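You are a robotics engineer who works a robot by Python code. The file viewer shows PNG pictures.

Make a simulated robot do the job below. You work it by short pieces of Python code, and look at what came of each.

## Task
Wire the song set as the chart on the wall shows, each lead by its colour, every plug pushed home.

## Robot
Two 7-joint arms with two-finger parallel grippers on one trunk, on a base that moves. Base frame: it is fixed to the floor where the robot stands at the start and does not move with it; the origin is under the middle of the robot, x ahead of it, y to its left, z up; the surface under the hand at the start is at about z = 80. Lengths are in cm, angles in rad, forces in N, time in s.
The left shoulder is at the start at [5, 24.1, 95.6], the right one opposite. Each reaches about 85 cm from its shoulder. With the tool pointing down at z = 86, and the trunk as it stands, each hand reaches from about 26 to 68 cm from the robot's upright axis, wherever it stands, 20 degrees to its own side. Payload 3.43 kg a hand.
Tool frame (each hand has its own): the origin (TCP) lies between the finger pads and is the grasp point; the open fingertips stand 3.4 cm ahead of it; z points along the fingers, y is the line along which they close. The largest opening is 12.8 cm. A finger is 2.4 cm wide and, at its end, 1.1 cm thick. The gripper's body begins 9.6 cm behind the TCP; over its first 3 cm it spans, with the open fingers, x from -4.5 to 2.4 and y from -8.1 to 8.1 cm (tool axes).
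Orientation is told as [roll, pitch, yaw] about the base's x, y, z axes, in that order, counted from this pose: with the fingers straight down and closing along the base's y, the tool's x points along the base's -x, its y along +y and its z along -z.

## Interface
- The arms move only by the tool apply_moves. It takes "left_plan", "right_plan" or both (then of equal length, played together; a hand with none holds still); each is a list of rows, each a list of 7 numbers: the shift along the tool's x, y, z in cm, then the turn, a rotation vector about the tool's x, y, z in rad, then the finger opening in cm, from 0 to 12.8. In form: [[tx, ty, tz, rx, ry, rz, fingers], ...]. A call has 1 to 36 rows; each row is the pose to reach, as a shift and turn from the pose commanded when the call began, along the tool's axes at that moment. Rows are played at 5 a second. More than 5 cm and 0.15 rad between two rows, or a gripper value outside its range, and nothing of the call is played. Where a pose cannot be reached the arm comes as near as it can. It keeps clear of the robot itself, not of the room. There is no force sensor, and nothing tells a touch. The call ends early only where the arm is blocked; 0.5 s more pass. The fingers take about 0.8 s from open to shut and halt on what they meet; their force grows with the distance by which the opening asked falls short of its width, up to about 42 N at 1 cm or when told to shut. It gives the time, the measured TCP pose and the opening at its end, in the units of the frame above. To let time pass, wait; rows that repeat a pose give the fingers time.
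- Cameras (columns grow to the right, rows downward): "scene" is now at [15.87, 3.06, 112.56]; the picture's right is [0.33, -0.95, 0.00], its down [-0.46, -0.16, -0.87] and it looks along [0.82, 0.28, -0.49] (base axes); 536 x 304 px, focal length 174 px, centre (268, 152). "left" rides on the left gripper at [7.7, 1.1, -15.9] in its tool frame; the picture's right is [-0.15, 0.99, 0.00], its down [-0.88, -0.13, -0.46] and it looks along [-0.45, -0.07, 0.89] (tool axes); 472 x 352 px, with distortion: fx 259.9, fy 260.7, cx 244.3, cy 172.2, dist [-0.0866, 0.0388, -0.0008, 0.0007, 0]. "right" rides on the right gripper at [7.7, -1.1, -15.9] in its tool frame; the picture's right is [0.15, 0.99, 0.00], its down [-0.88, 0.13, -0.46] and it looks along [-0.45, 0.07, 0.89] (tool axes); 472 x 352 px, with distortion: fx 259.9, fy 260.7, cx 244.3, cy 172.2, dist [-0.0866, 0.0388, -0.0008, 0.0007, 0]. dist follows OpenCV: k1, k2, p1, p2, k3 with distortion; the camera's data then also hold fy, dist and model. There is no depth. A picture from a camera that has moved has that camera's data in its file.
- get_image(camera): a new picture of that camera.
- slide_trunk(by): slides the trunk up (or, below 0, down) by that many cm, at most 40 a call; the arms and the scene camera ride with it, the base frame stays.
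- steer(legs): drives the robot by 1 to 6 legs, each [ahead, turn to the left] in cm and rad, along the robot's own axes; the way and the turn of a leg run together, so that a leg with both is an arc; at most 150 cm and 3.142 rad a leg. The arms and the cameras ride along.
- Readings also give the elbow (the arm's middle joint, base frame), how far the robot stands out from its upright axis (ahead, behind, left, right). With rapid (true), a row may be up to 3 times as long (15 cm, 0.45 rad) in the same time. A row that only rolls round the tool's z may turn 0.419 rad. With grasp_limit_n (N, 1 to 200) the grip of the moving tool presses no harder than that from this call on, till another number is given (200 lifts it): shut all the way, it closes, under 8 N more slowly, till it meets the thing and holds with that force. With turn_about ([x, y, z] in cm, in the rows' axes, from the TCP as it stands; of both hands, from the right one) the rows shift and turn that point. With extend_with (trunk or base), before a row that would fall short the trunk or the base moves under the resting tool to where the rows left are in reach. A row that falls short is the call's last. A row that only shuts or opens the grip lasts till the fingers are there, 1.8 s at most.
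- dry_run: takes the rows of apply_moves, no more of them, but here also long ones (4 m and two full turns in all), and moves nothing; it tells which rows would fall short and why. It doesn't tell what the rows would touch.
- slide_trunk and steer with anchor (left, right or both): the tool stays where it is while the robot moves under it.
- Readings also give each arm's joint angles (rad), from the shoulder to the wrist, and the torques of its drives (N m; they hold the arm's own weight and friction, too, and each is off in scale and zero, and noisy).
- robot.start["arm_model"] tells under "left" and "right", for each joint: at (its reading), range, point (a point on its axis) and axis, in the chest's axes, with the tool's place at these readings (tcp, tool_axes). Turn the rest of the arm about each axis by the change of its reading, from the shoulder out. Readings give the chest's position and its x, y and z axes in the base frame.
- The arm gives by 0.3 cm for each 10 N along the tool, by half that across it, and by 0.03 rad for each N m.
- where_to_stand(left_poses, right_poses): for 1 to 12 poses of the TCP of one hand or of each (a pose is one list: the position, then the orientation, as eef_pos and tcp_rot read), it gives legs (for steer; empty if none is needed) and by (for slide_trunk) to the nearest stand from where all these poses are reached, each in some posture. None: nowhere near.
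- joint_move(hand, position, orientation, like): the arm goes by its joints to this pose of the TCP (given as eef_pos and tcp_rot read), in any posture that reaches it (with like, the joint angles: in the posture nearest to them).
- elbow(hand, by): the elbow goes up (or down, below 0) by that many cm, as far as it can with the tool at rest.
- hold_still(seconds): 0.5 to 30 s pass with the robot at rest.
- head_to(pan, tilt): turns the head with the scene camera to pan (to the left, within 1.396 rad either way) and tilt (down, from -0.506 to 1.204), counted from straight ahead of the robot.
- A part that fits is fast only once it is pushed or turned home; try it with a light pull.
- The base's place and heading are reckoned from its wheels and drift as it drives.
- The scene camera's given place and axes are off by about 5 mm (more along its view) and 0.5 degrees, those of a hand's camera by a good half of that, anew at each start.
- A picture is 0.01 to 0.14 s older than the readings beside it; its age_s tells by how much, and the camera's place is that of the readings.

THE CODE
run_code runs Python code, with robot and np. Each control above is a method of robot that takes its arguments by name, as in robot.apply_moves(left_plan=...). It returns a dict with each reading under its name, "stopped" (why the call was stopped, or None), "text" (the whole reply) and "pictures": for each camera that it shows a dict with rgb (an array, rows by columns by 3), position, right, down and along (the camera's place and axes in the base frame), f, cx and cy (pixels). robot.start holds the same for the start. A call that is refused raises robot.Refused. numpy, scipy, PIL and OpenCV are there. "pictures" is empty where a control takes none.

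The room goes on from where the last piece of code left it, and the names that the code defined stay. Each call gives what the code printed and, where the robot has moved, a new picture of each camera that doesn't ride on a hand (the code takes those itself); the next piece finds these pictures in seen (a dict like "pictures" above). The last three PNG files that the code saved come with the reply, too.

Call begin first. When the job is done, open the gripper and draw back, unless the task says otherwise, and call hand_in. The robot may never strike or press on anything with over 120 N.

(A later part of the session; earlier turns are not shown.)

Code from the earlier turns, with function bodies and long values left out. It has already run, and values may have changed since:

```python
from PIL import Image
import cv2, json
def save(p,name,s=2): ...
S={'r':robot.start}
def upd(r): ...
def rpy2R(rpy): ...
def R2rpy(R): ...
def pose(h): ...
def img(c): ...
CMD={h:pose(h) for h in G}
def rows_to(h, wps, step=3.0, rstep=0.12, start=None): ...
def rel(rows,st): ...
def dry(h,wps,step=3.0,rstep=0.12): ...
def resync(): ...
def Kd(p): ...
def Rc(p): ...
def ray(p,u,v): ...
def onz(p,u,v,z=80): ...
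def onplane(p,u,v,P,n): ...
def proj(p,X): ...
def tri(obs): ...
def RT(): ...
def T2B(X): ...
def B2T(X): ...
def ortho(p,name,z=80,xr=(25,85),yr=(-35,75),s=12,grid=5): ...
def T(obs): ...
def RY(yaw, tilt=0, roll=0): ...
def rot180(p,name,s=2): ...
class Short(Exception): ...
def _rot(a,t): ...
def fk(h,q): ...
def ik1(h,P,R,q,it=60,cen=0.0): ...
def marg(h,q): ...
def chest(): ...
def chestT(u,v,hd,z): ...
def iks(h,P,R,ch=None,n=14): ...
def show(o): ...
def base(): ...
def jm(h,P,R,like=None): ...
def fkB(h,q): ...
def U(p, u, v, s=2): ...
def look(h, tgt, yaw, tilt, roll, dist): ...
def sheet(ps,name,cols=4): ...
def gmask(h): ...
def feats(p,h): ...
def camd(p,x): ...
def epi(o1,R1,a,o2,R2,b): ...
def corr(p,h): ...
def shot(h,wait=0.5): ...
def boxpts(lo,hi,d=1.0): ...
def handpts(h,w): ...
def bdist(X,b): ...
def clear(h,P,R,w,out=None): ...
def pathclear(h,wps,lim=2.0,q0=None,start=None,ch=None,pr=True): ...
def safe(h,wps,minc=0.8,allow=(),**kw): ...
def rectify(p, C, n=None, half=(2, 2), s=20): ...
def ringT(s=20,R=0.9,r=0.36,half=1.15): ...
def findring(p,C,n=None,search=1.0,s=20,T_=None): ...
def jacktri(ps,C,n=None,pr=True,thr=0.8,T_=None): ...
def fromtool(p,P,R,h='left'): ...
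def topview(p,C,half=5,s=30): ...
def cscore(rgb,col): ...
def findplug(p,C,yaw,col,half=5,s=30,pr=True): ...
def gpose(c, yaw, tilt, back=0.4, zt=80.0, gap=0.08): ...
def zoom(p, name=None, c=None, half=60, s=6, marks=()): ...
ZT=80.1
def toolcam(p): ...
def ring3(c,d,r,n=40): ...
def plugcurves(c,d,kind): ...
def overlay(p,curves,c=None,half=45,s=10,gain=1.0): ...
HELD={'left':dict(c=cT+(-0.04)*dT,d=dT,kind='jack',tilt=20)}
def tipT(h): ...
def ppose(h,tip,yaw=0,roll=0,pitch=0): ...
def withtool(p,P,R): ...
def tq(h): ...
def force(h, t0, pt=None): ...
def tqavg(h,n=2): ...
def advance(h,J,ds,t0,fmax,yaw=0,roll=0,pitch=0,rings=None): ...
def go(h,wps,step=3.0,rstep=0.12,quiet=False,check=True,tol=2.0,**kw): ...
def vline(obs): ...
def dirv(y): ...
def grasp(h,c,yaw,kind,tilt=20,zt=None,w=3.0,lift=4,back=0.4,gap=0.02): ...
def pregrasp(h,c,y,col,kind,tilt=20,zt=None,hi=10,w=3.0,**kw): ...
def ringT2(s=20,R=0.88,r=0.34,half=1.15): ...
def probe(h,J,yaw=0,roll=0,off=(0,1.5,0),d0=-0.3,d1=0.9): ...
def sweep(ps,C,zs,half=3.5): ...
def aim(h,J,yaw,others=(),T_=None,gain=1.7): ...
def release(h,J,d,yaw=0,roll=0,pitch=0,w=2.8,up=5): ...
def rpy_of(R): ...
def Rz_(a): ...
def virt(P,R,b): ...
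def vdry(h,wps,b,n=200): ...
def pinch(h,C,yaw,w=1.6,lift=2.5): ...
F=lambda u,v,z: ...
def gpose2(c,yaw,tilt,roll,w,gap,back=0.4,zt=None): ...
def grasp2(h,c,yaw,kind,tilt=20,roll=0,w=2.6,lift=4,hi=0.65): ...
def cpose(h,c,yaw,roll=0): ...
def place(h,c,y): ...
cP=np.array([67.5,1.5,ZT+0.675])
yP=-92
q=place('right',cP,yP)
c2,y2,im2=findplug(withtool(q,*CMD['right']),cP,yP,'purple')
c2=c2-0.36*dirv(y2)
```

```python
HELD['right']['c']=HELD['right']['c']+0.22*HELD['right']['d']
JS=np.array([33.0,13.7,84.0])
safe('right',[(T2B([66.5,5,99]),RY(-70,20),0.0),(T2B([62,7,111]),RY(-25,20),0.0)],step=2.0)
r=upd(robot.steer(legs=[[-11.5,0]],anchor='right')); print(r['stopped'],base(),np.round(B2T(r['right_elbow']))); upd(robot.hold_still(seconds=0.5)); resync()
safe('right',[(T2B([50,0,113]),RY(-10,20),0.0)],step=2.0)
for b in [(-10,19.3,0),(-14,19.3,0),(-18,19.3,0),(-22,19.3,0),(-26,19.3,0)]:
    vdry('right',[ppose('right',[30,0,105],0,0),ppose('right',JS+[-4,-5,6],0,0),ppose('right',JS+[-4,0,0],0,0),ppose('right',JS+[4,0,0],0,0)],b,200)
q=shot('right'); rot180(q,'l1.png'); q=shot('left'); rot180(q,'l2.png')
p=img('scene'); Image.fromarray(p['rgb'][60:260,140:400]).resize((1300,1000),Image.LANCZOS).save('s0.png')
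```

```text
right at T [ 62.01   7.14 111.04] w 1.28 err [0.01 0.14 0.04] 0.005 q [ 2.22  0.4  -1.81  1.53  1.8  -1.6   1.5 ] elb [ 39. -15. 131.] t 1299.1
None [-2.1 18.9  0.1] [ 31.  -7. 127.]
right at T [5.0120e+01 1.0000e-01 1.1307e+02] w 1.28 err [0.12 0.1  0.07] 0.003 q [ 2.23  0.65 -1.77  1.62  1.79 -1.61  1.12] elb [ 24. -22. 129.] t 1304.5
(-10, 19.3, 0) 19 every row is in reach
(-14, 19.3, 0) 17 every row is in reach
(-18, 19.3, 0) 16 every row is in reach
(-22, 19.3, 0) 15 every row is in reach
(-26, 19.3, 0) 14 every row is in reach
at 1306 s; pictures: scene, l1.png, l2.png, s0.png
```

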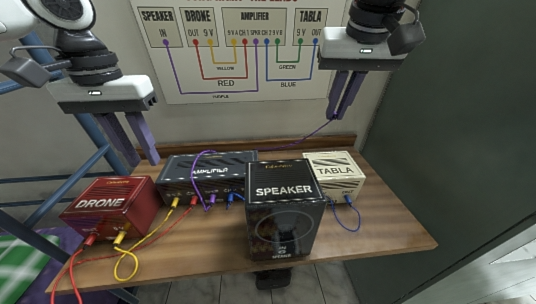

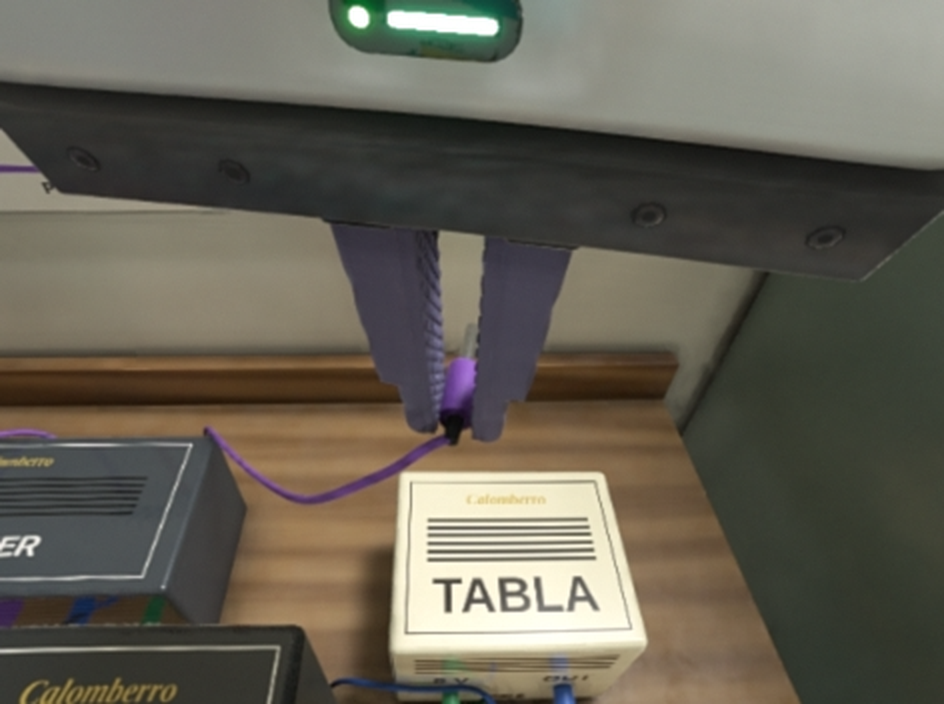

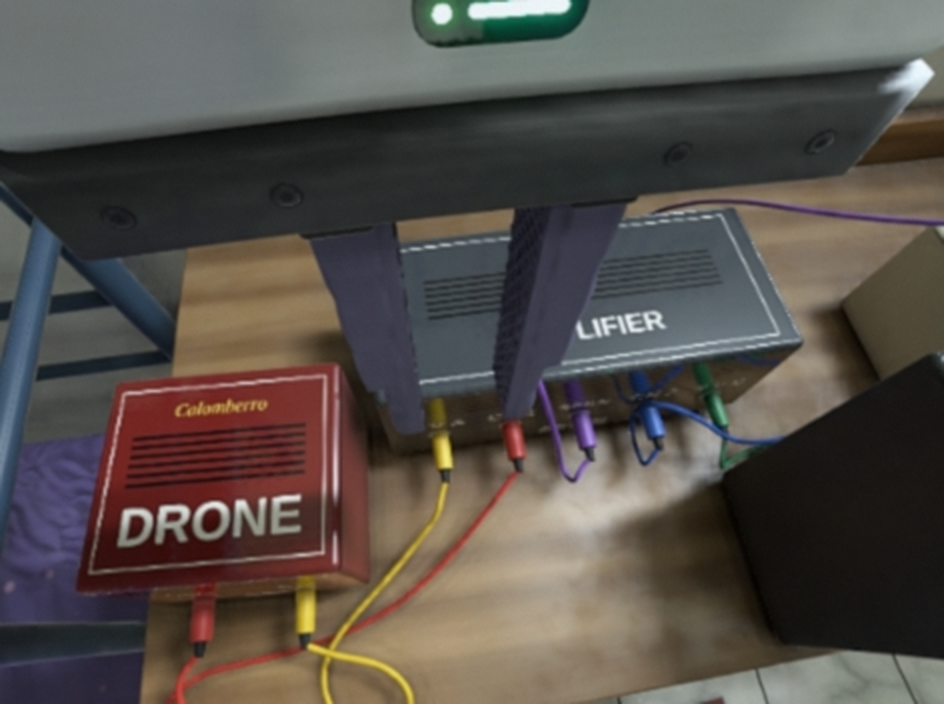

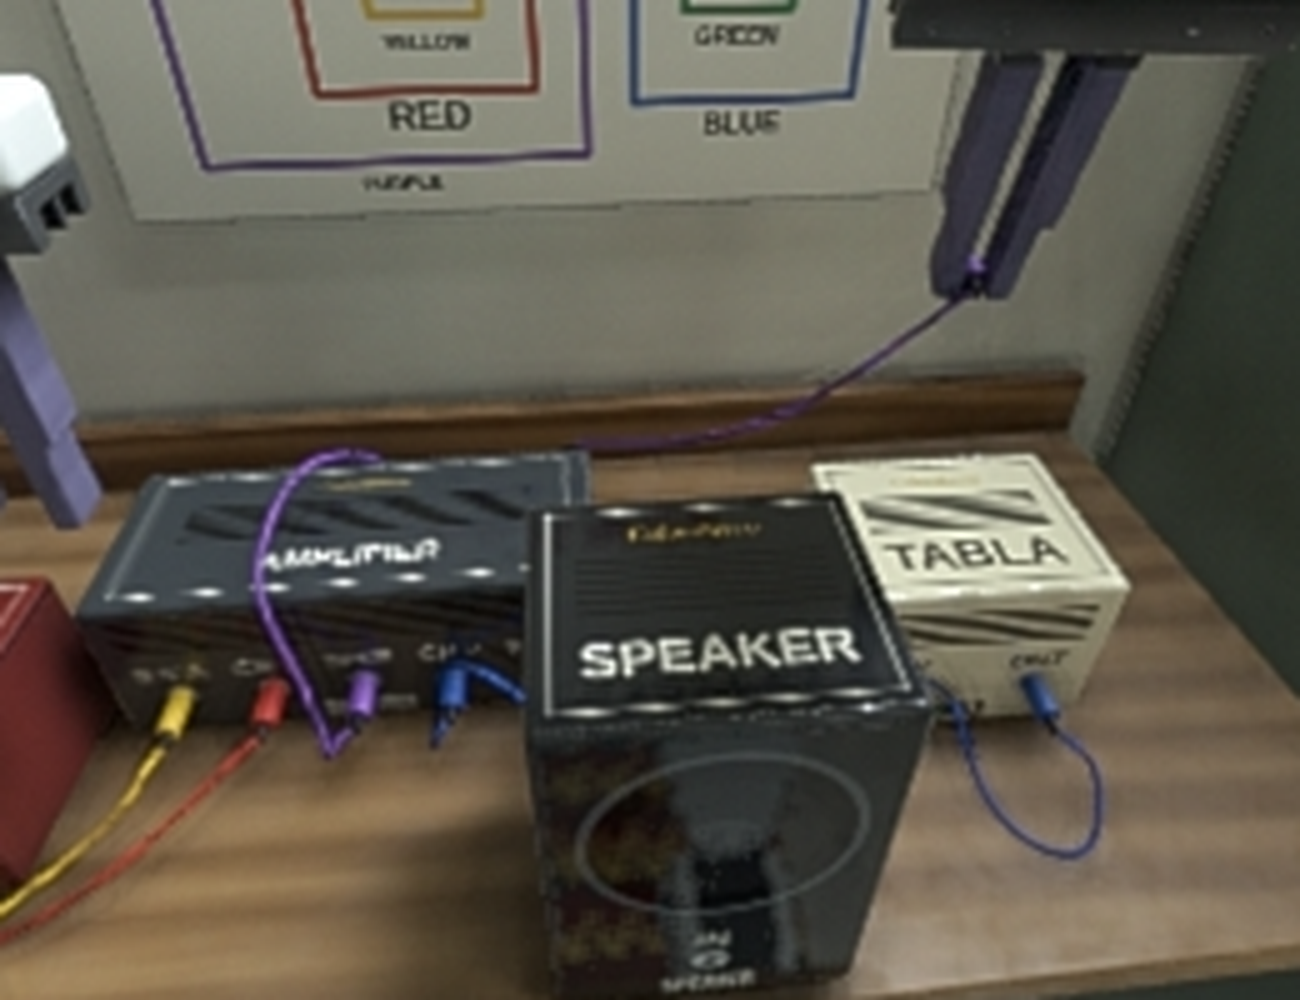

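```python
ims=[]
for pan in (1.39,-1.39):
    upd(robot.head_to(pan=pan,tilt=0.75)); ims.append(img('scene')['rgb'])
upd(robot.head_to(pan=-0.1,tilt=0.7))
Image.fromarray(np.vstack(ims)).resize((1072,1216),Image.LANCZOS).save('s0.png')
```

```text
at 1312 s; pictures: scene, s0.png
```

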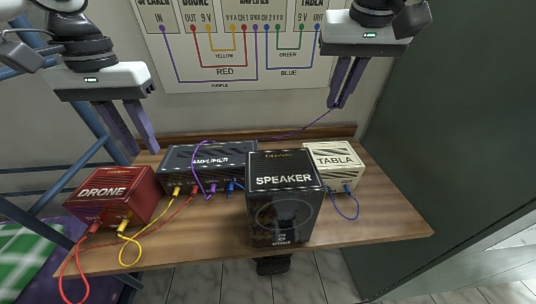

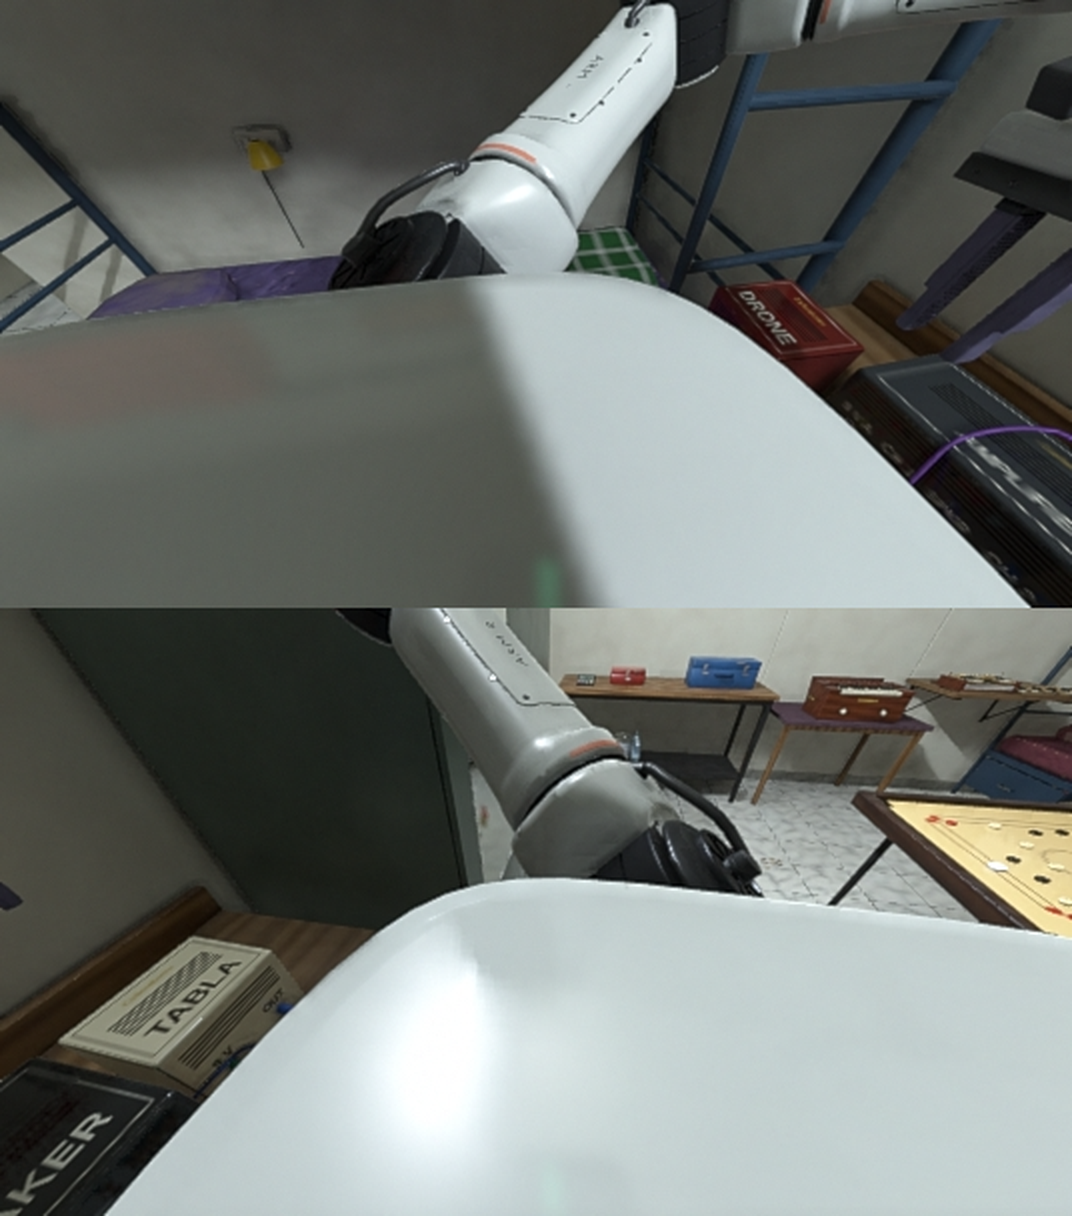

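```python
upd(robot.head_to(pan=-1.39,tilt=0.55)); pb=img('scene'); upd(robot.head_to(pan=-0.1,tilt=0.7))
Image.fromarray(pb['rgb']).resize((1608,912),Image.LANCZOS).save('s0.png'); print(B2T(pb['position']))
```

```text
[  7.10421367  10.12380601 129.57      ]
at 1316 s; pictures: scene, s0.png
```

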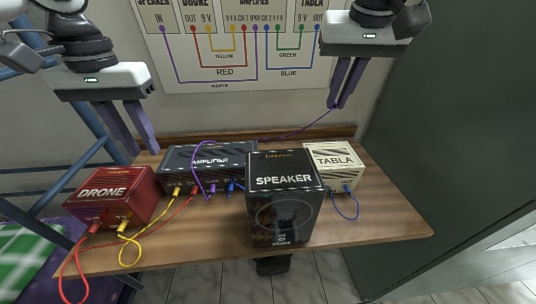

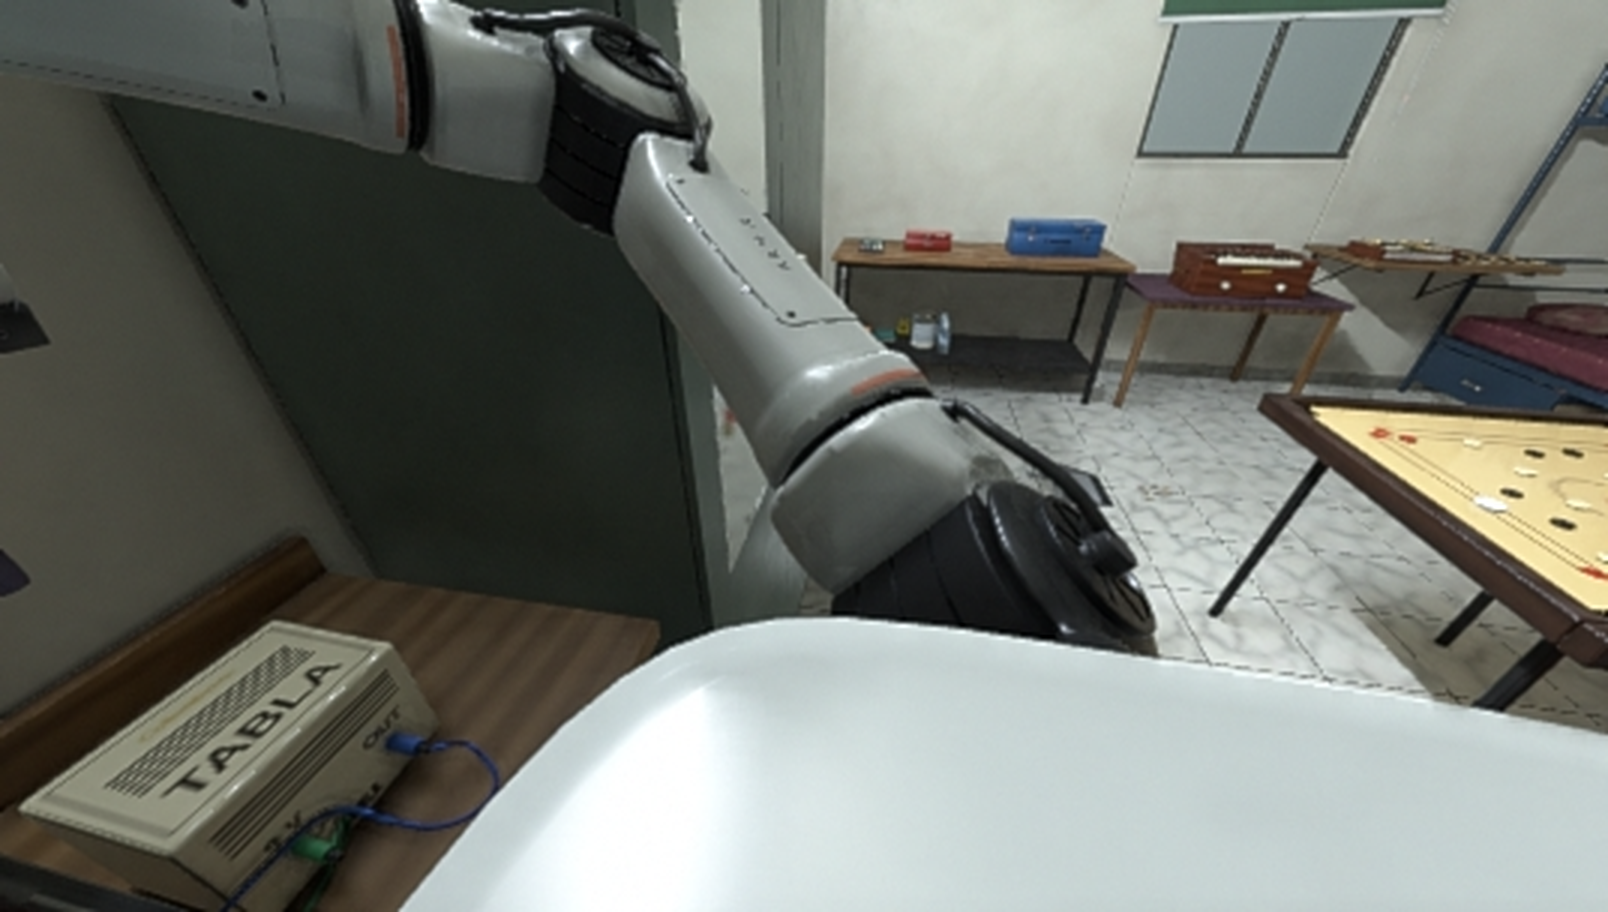

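```python
print('leg foot',np.round(B2T(onz(pb,1213/3,614/3,0))))
for z in (60,68,75): print(z,np.round(B2T(onz(pb,1265/3,397/3,z))),np.round(B2T(onz(pb,1590/3,630/3,z))))
```

```text
leg foot [ -99. -127.    0.]
60 [-106. -162.   60.] [-109.  -71.   60.]
68 [ -93. -143.   68.] [-96. -62.  68.]
75 [ -82. -125.   75.] [-84. -54.  75.]
at 1316 s; pictures: none, as the robot has not moved
```

```python
resync(); t0=tqavg('right'); ims=[]
for s_ in (-8,-7):
    r=upd(robot.steer(legs=[[s_,0]])); upd(robot.hold_still(seconds=1.0)); print(r['stopped'],base(),np.round(force('right',t0),1)); ims.append(img('scene')['rgb'][40:250,130:420])
resync(); Image.fromarray(np.hstack(ims)).resize((1740,630),Image.LANCZOS).save('s0.png')
q=shot('right'); rot180(q,'l1.png'); print(B2T(pose('right')[0]))
```

```text
None [-9.5 18.9  0.3] [ 0.  -0.1  0.2]
None [-16.4  19.1  -0. ] [-0.2 -0.1  0.4]
[3.50433050e+01 7.46629736e-02 1.12900000e+02]
at 1322 s; pictures: scene, s0.png, l1.png
```

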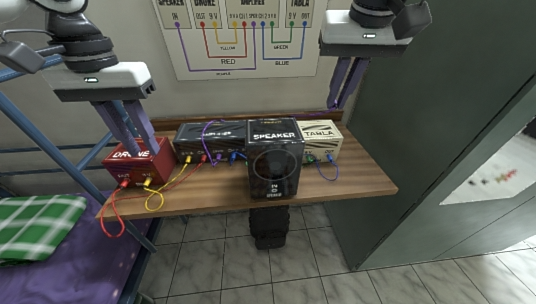

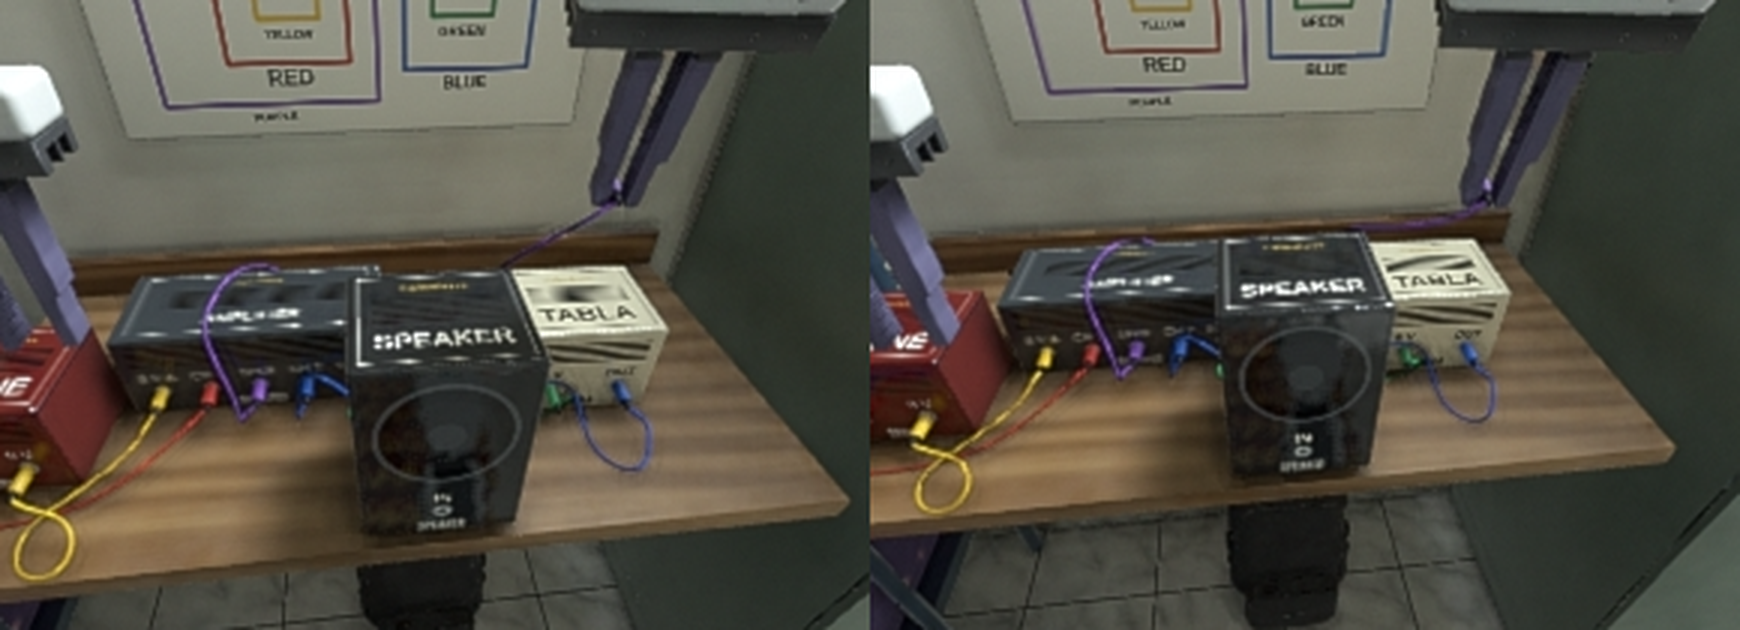

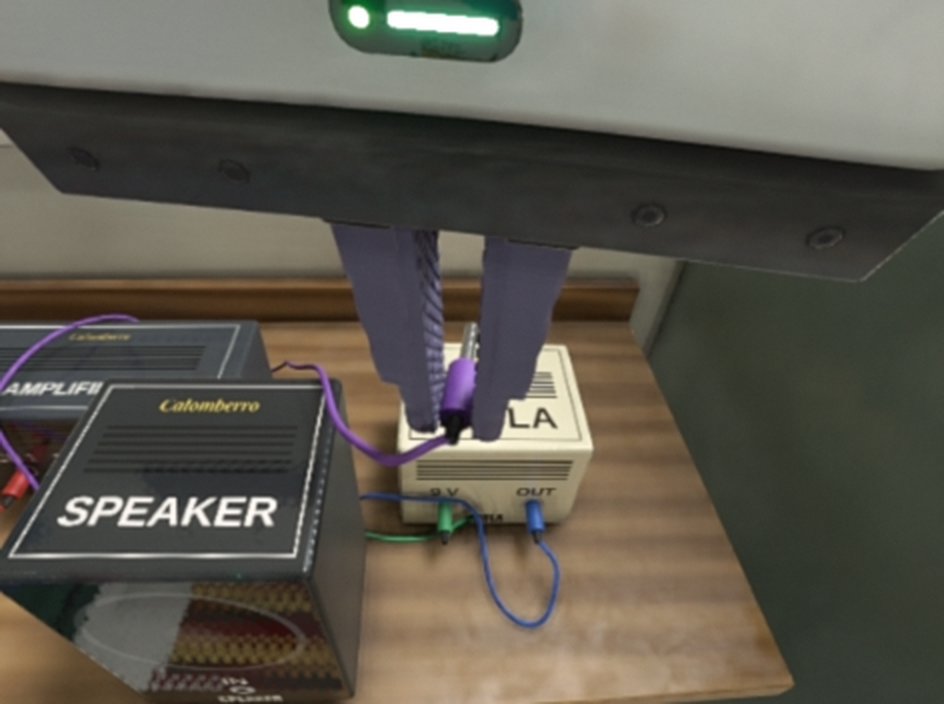

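```python
ims=[]
for P_ in ([34,-3,115],[33,-5,118],[32,-7,121]):
    safe('right',[(T2B(P_),RY(-10,20),0.0)],step=1.0,quiet=True); upd(robot.hold_still(seconds=1.0)); q=shot('right'); print(P_,np.round(force('right',t0),1),S['r']['right_gripper_width'])
    ims.append(cv2.resize(q['rgb'][::-1,::-1][130:352,0:300],None,fx=2,fy=2,interpolation=cv2.INTER_CUBIC))
Image.fromarray(np.hstack(ims)).save('l1.png')
p=img('scene'); Image.fromarray(p['rgb'][20:220,150:410]).resize((1300,1000),Image.LANCZOS).save('s0.png')
```

```text
[34, -3, 115] [-0.3 -0.2  0.6] 1.28
[33, -5, 118] [-0.7 -0.3  1.2] 1.28
[32, -7, 121] [-1.3 -0.2  2.1] 1.28
at 1331 s; pictures: scene, l1.png, s0.png
```

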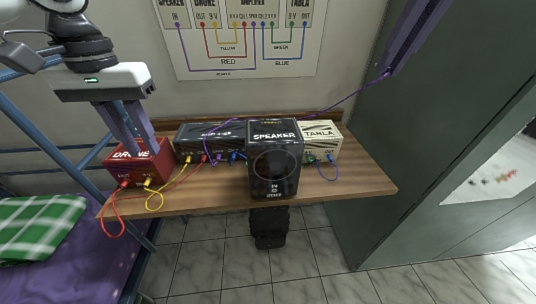

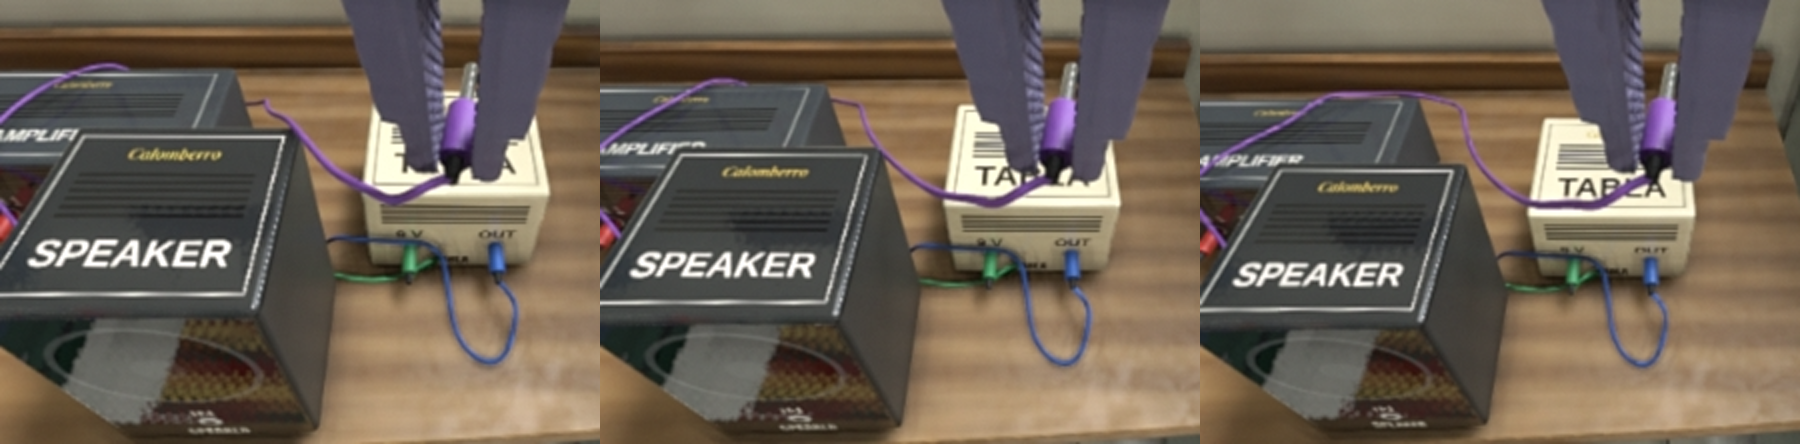

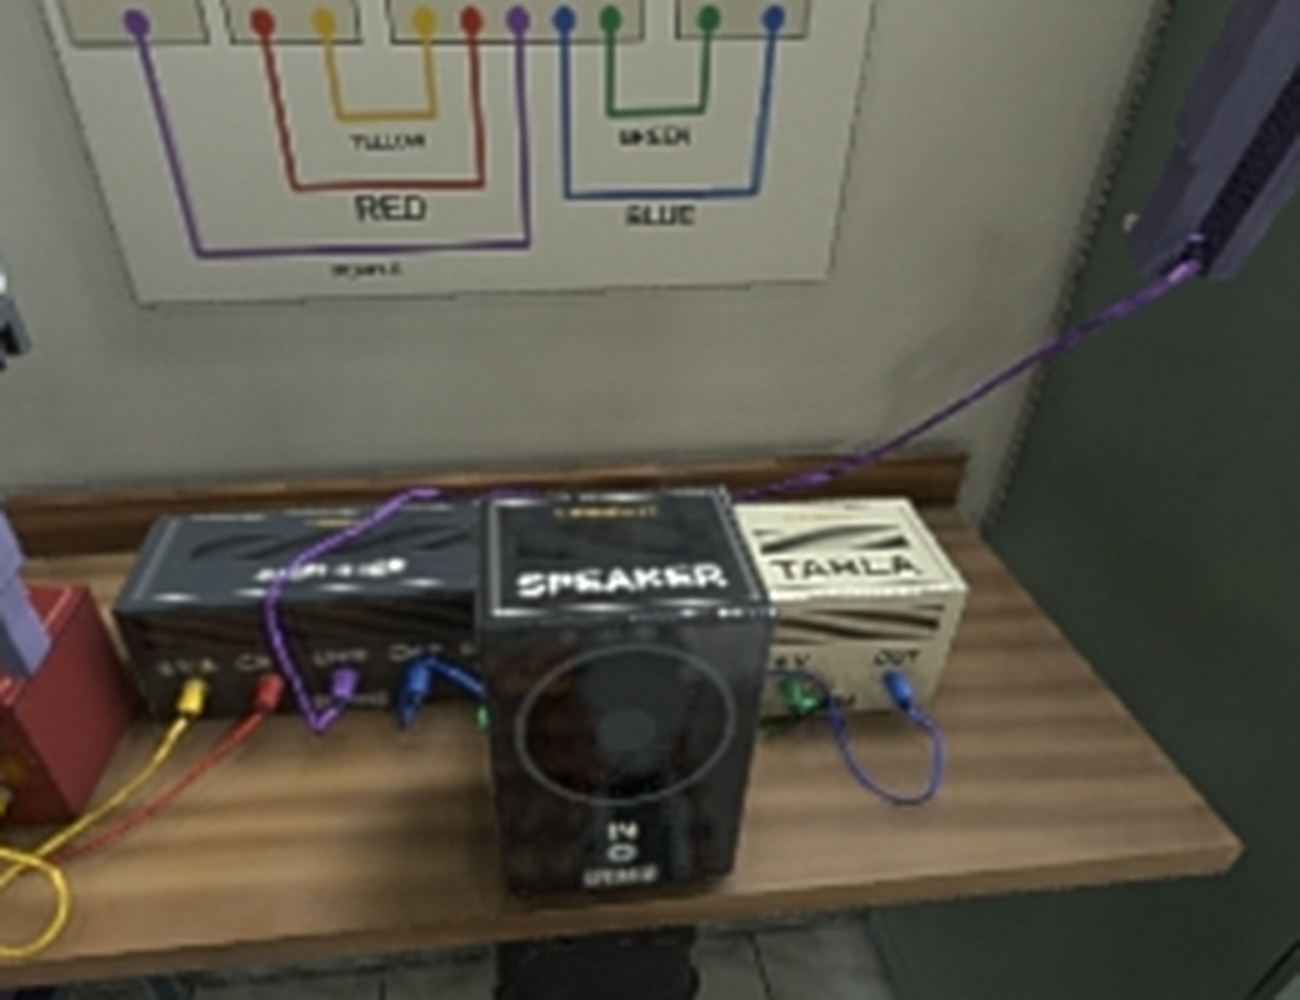

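```python
ims=[]
for P_ in ([29.5,-10,122],[27,-12,121],[26,-9,108],[24.5,-3,97]):
    safe('right',[(T2B(P_),RY(-5,20),0.0)],step=1.2,quiet=True); upd(robot.hold_still(seconds=1.0)); q=shot('right'); print(P_,np.round(force('right',t0),1),S['r']['right_gripper_width'],np.round(B2T(S['r']['right_elbow'])))
    ims.append(cv2.resize(q['rgb'][::-1,::-1][100:352,0:300],None,fx=2,fy=2,interpolation=cv2.INTER_CUBIC))
Image.fromarray(np.vstack([np.hstack(ims[:2]),np.hstack(ims[2:])])).save('l1.png')
p=img('scene'); Image.fromarray(p['rgb'][60:260,150:410]).resize((1300,1000),Image.LANCZOS).save('s0.png')
```

```text
[29.5, -10, 122] [-2.1 -0.6  3.6] 1.28 [  3. -28. 129.]
[27, -12, 121] [-2.6 -0.6  4.1] 1.28 [  1. -29. 127.]
[26, -9, 108] [-1.7 -0.3  3. ] 1.28 [  1. -32. 123.]
[24.5, -3, 97] [-1.1 -0.2  2.6] 1.28 [  5. -30. 121.]
at 1345 s; pictures: scene, l1.png, s0.png
```

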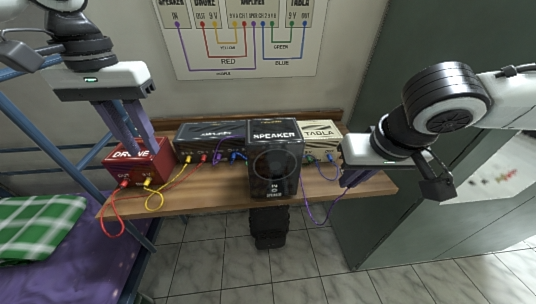

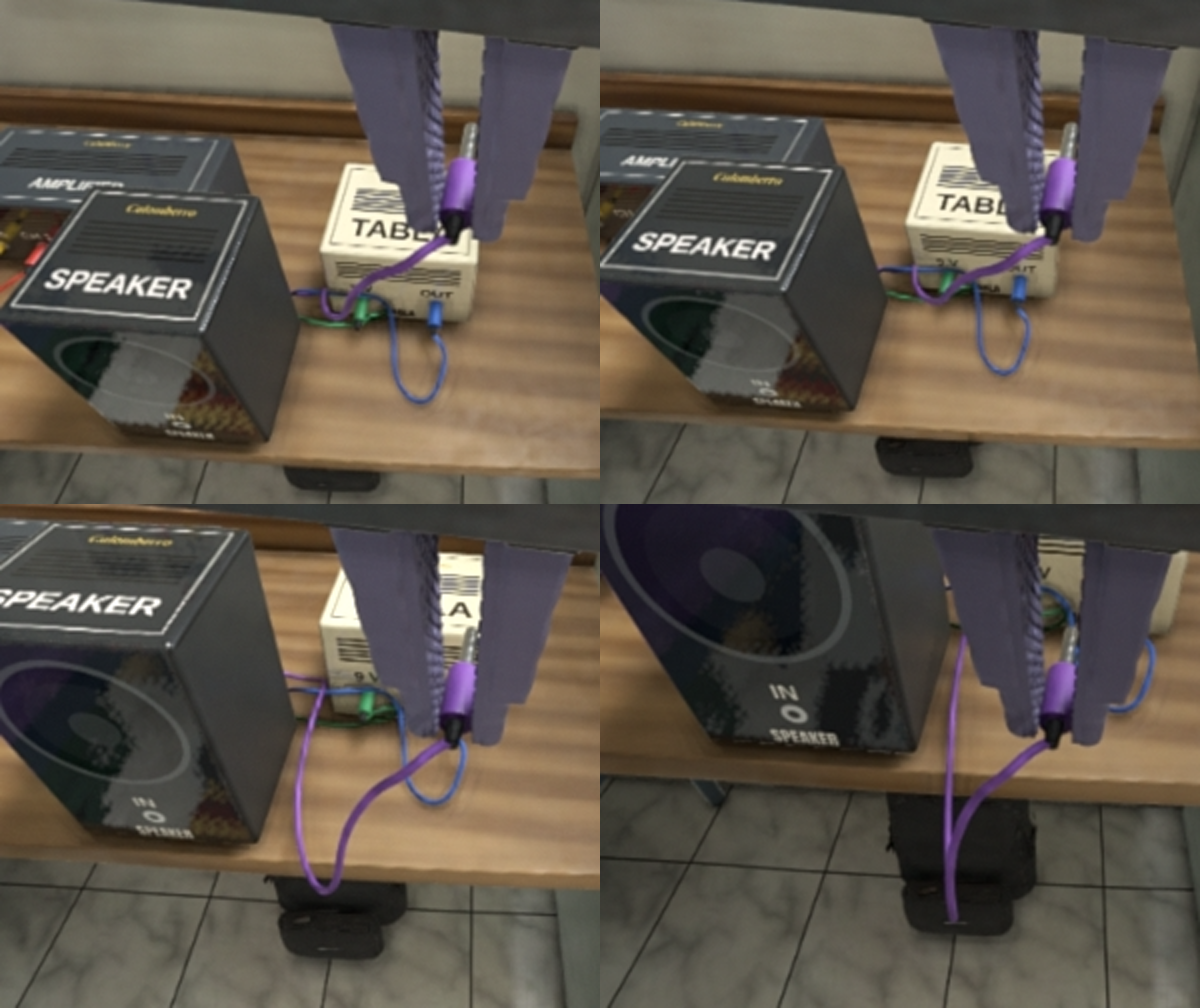

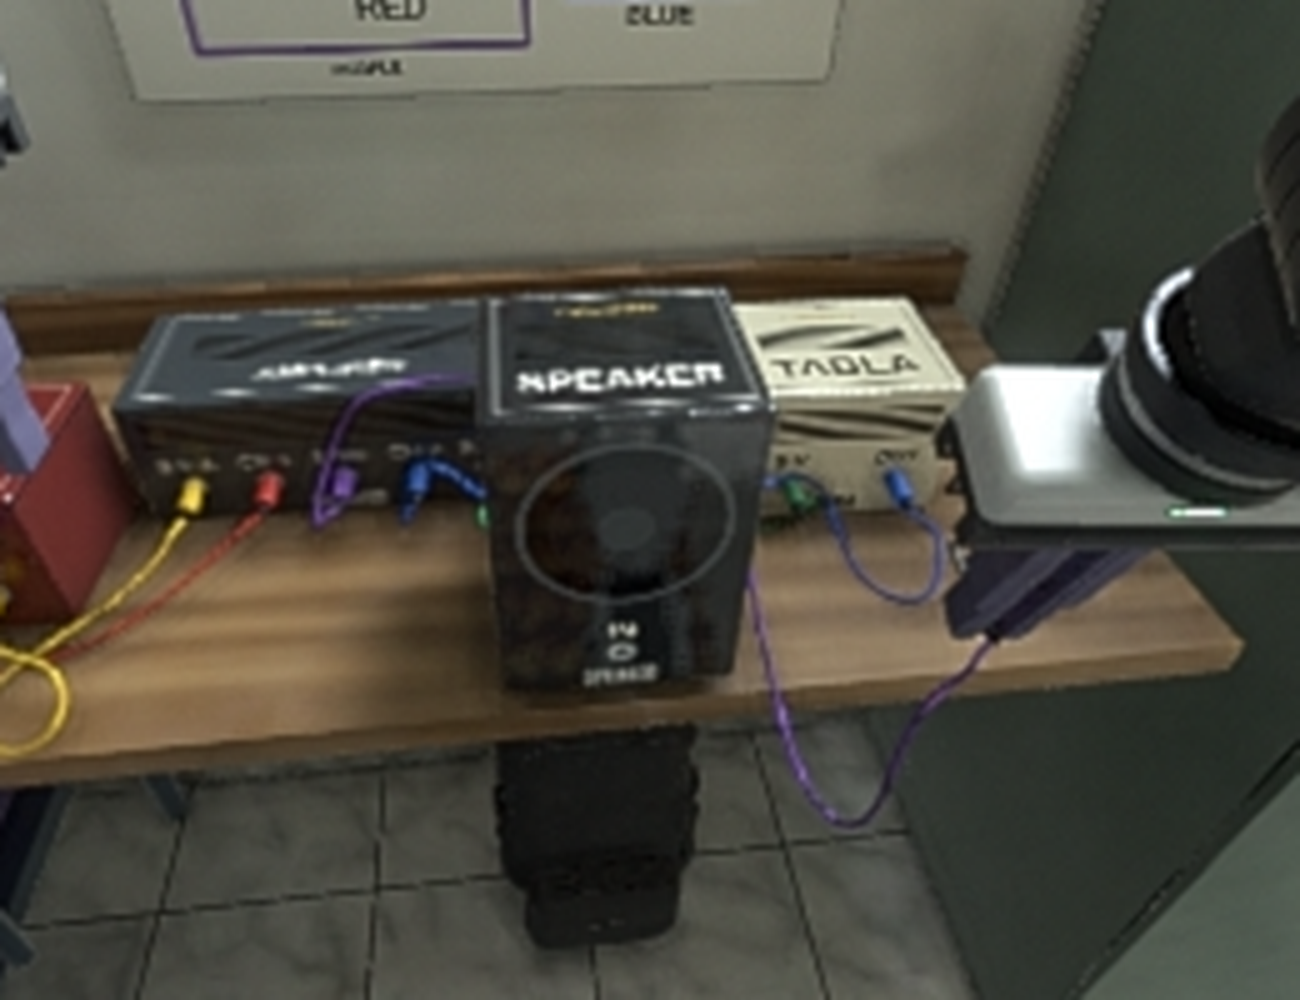

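```python
ps=[q]
for tip in ([28,4,89],[28.5,7,85.5],[28.5,20,85.5],[27.5,19,90]):
    safe('right',[ppose('right',tip,0,0)],step=1.5,quiet=True); upd(robot.hold_still(seconds=0.5)); ps.append(shot('right'))
pcs=[]
X=jacktri(ps,JS,0); print(X)
Image.fromarray(np.hstack([rectify(p_,JS if X is None else X,0,half=(9,5),s=20)[0] for p_ in ps])).save('l0.png')
A=ortho(ps[1],None,z=80.1,xr=(28,38),yr=(2,26),s=40); B=ortho(ps[4],None,z=80.1,xr=(28,38),yr=(2,26),s=40)
Image.fromarray(np.vstack([np.array(A),np.array(B)])).save('l2.png'); rot180(ps[3],'l1.png')
```

```text
[32.73 13.73 84.01] [0.01, 0.04, 0.04, 0.04] [0.98, 0.97, 0.49, 0.98, 0.97]
[32.73422344 13.7259907  84.00821627]
at 1355 s; pictures: scene, l0.png, l2.png, l1.png
```

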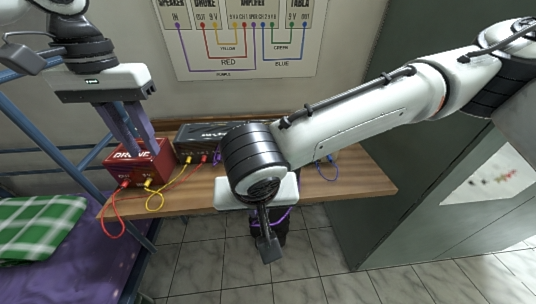

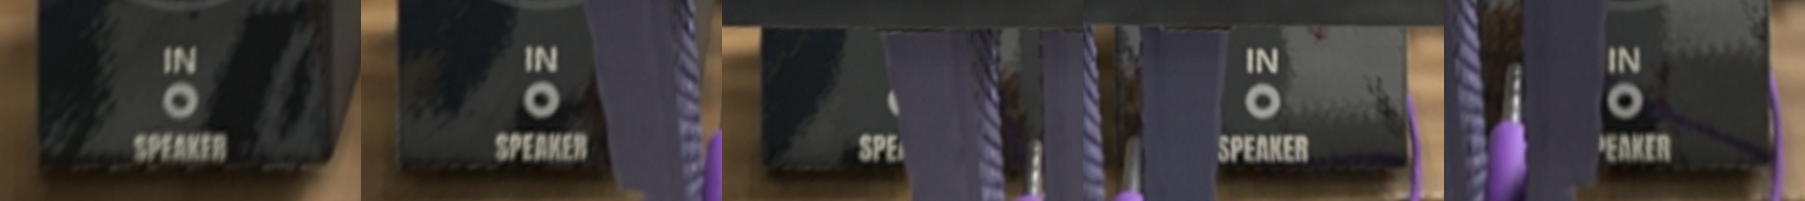

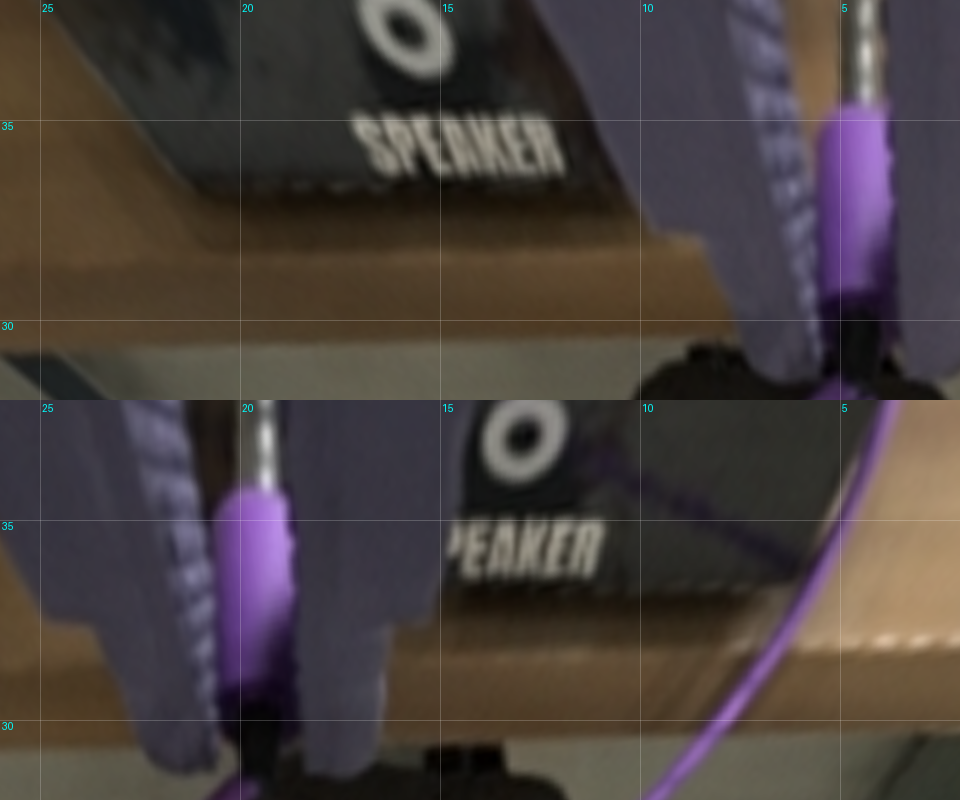

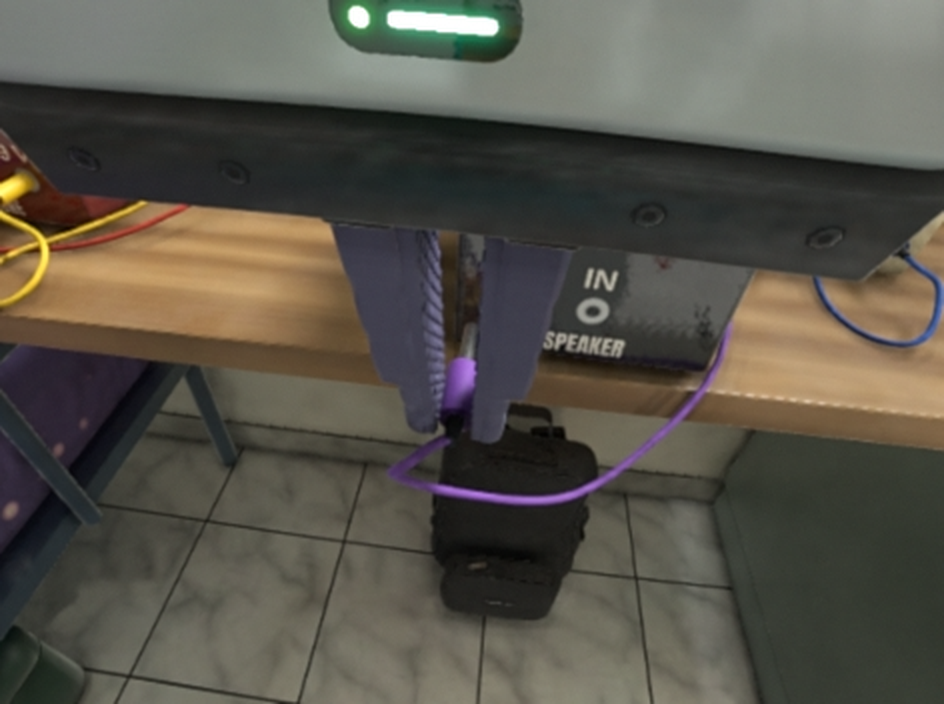

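```python
J=X.copy(); yw=1.0; rl=0
safe('right',[ppose('right',J+[-3,0,0.5],yw,rl),ppose('right',J+[-1.5,-0.8,0],yw,rl)],step=1.2); p1=aim('right',J,yw)
dc=probe('right',J,yw,rl,off=(0,1.4,0.0),d0=-0.4,d1=1.0)
J=J+(dc-0.07)*dirv(yw)
go('right',[ppose('right',J+[-1.1,-0.8,0.0],yw,rl)],step=1.0); p1=aim('right',J,yw)
go('right',[ppose('right',J+[-0.6,0,0],yw,rl)],step=1.0)
p1=aim('right',J,yw); print(J); rot180(p1,'l1.png')
print({k:round(float(v),1) for k,v in clear('right',*ppose('right',J+[2.9,0,0],yw,rl),1.3).items() if v<4})
```

```text
right at T [25.36 12.82 87.01] w 1.28 err [ 0.12 -0.    0.05] 0.004 q [ 1.79  0.42 -1.92  2.09  1.25 -1.28  1.73] elb [ 17. -16. 119.] t 1357.7
ring [ 0.    -0.027 -0.12 ] 0.8
[(-0.4, -0.0), (-0.3, -0.3), (-0.2, 0.1), (-0.1, 0.0), (-0.0, 0.0), (0.1, 0.5), (0.2, 2.5), (0.3, 6.2)] contact at -0.09
right at T [25.44 12.98 86.83] w 1.28 err [-0.04  0.17 -0.13] 0.002 q [ 1.8   0.42 -1.93  2.09  1.26 -1.28  1.73] elb [ 17. -16. 118.] t 1374.0
ring [ 0.003 -0.151  0.255] 0.81
right at T [25.83 13.54 86.88] w 1.28 err [-0.16 -0.07 -0.08] 0.002 q [ 1.8   0.39 -1.92  2.06  1.27 -1.28  1.72] elb [ 17. -15. 119.] t 1375.2
ring [ 0.    -0.018  0.267] 0.69
[32.57778543 13.72326006 84.00821627]
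{('finger', 'speaker'): 0.9, ('finger', 'table'): 3.6, ('body', 'speaker'): 2.1}
at 1376 s; pictures: scene, l0.png, l1.png
```

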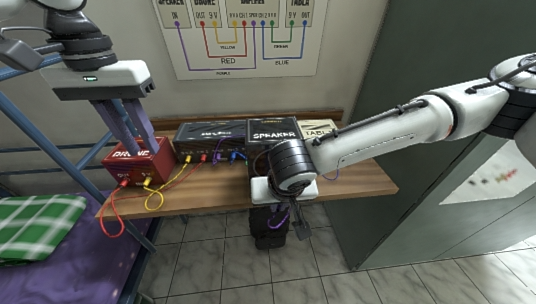

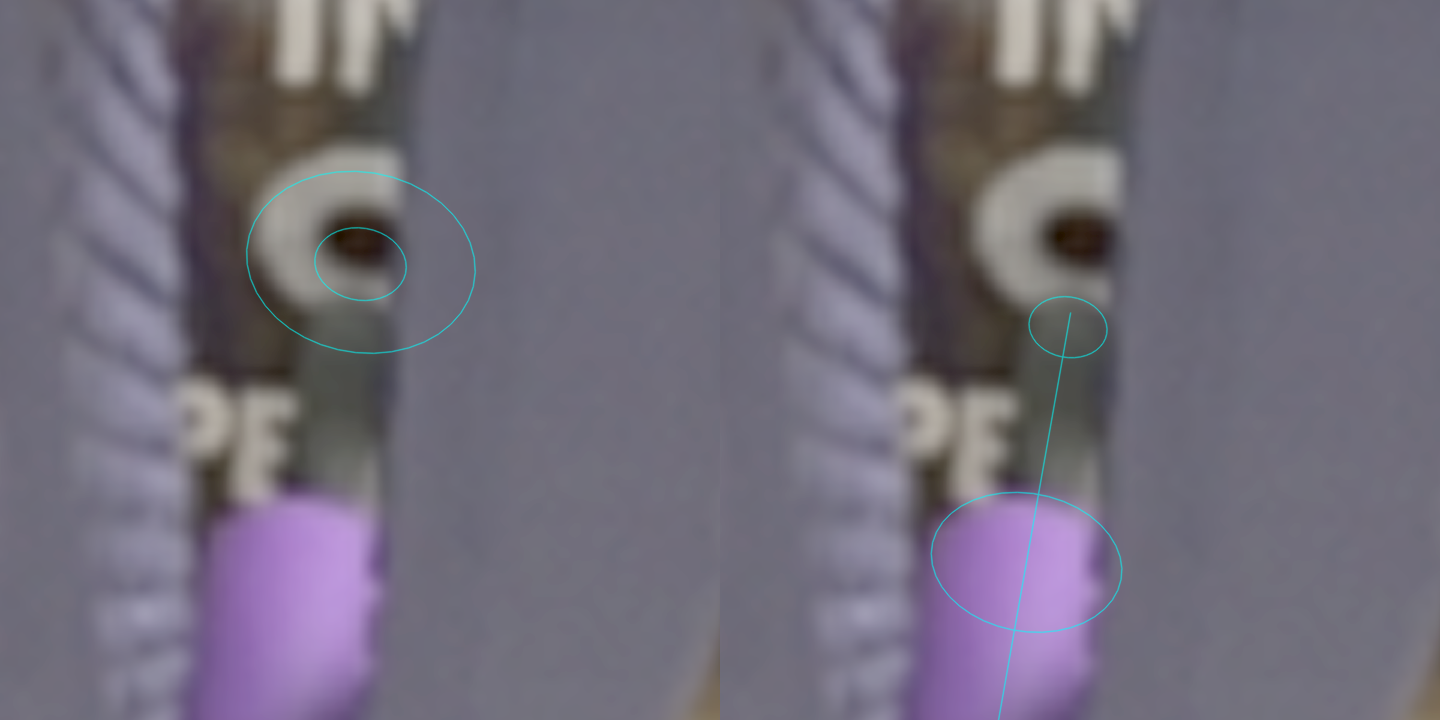

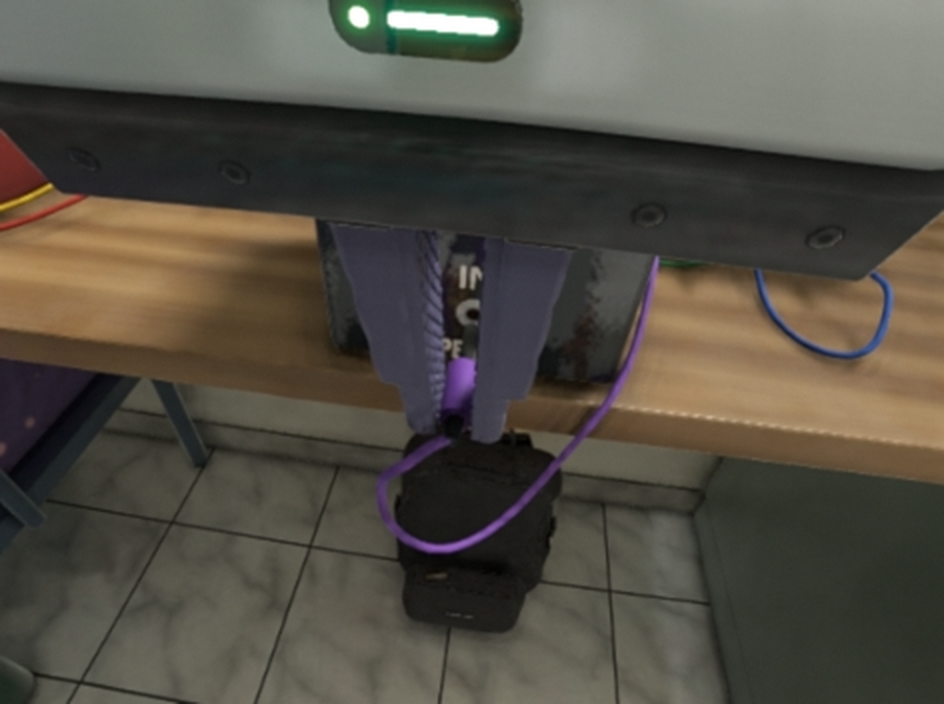

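```python
J=np.array([32.75,13.71,84.06])
go('right',[ppose('right',J-0.5*dirv(yw),yw,rl)],quiet=True); t0=tqavg('right'); p1=aim('right',J,yw)
```

```text
ring [-0.     0.02   0.033] 0.65
at 1378 s; pictures: scene, l0.png
```

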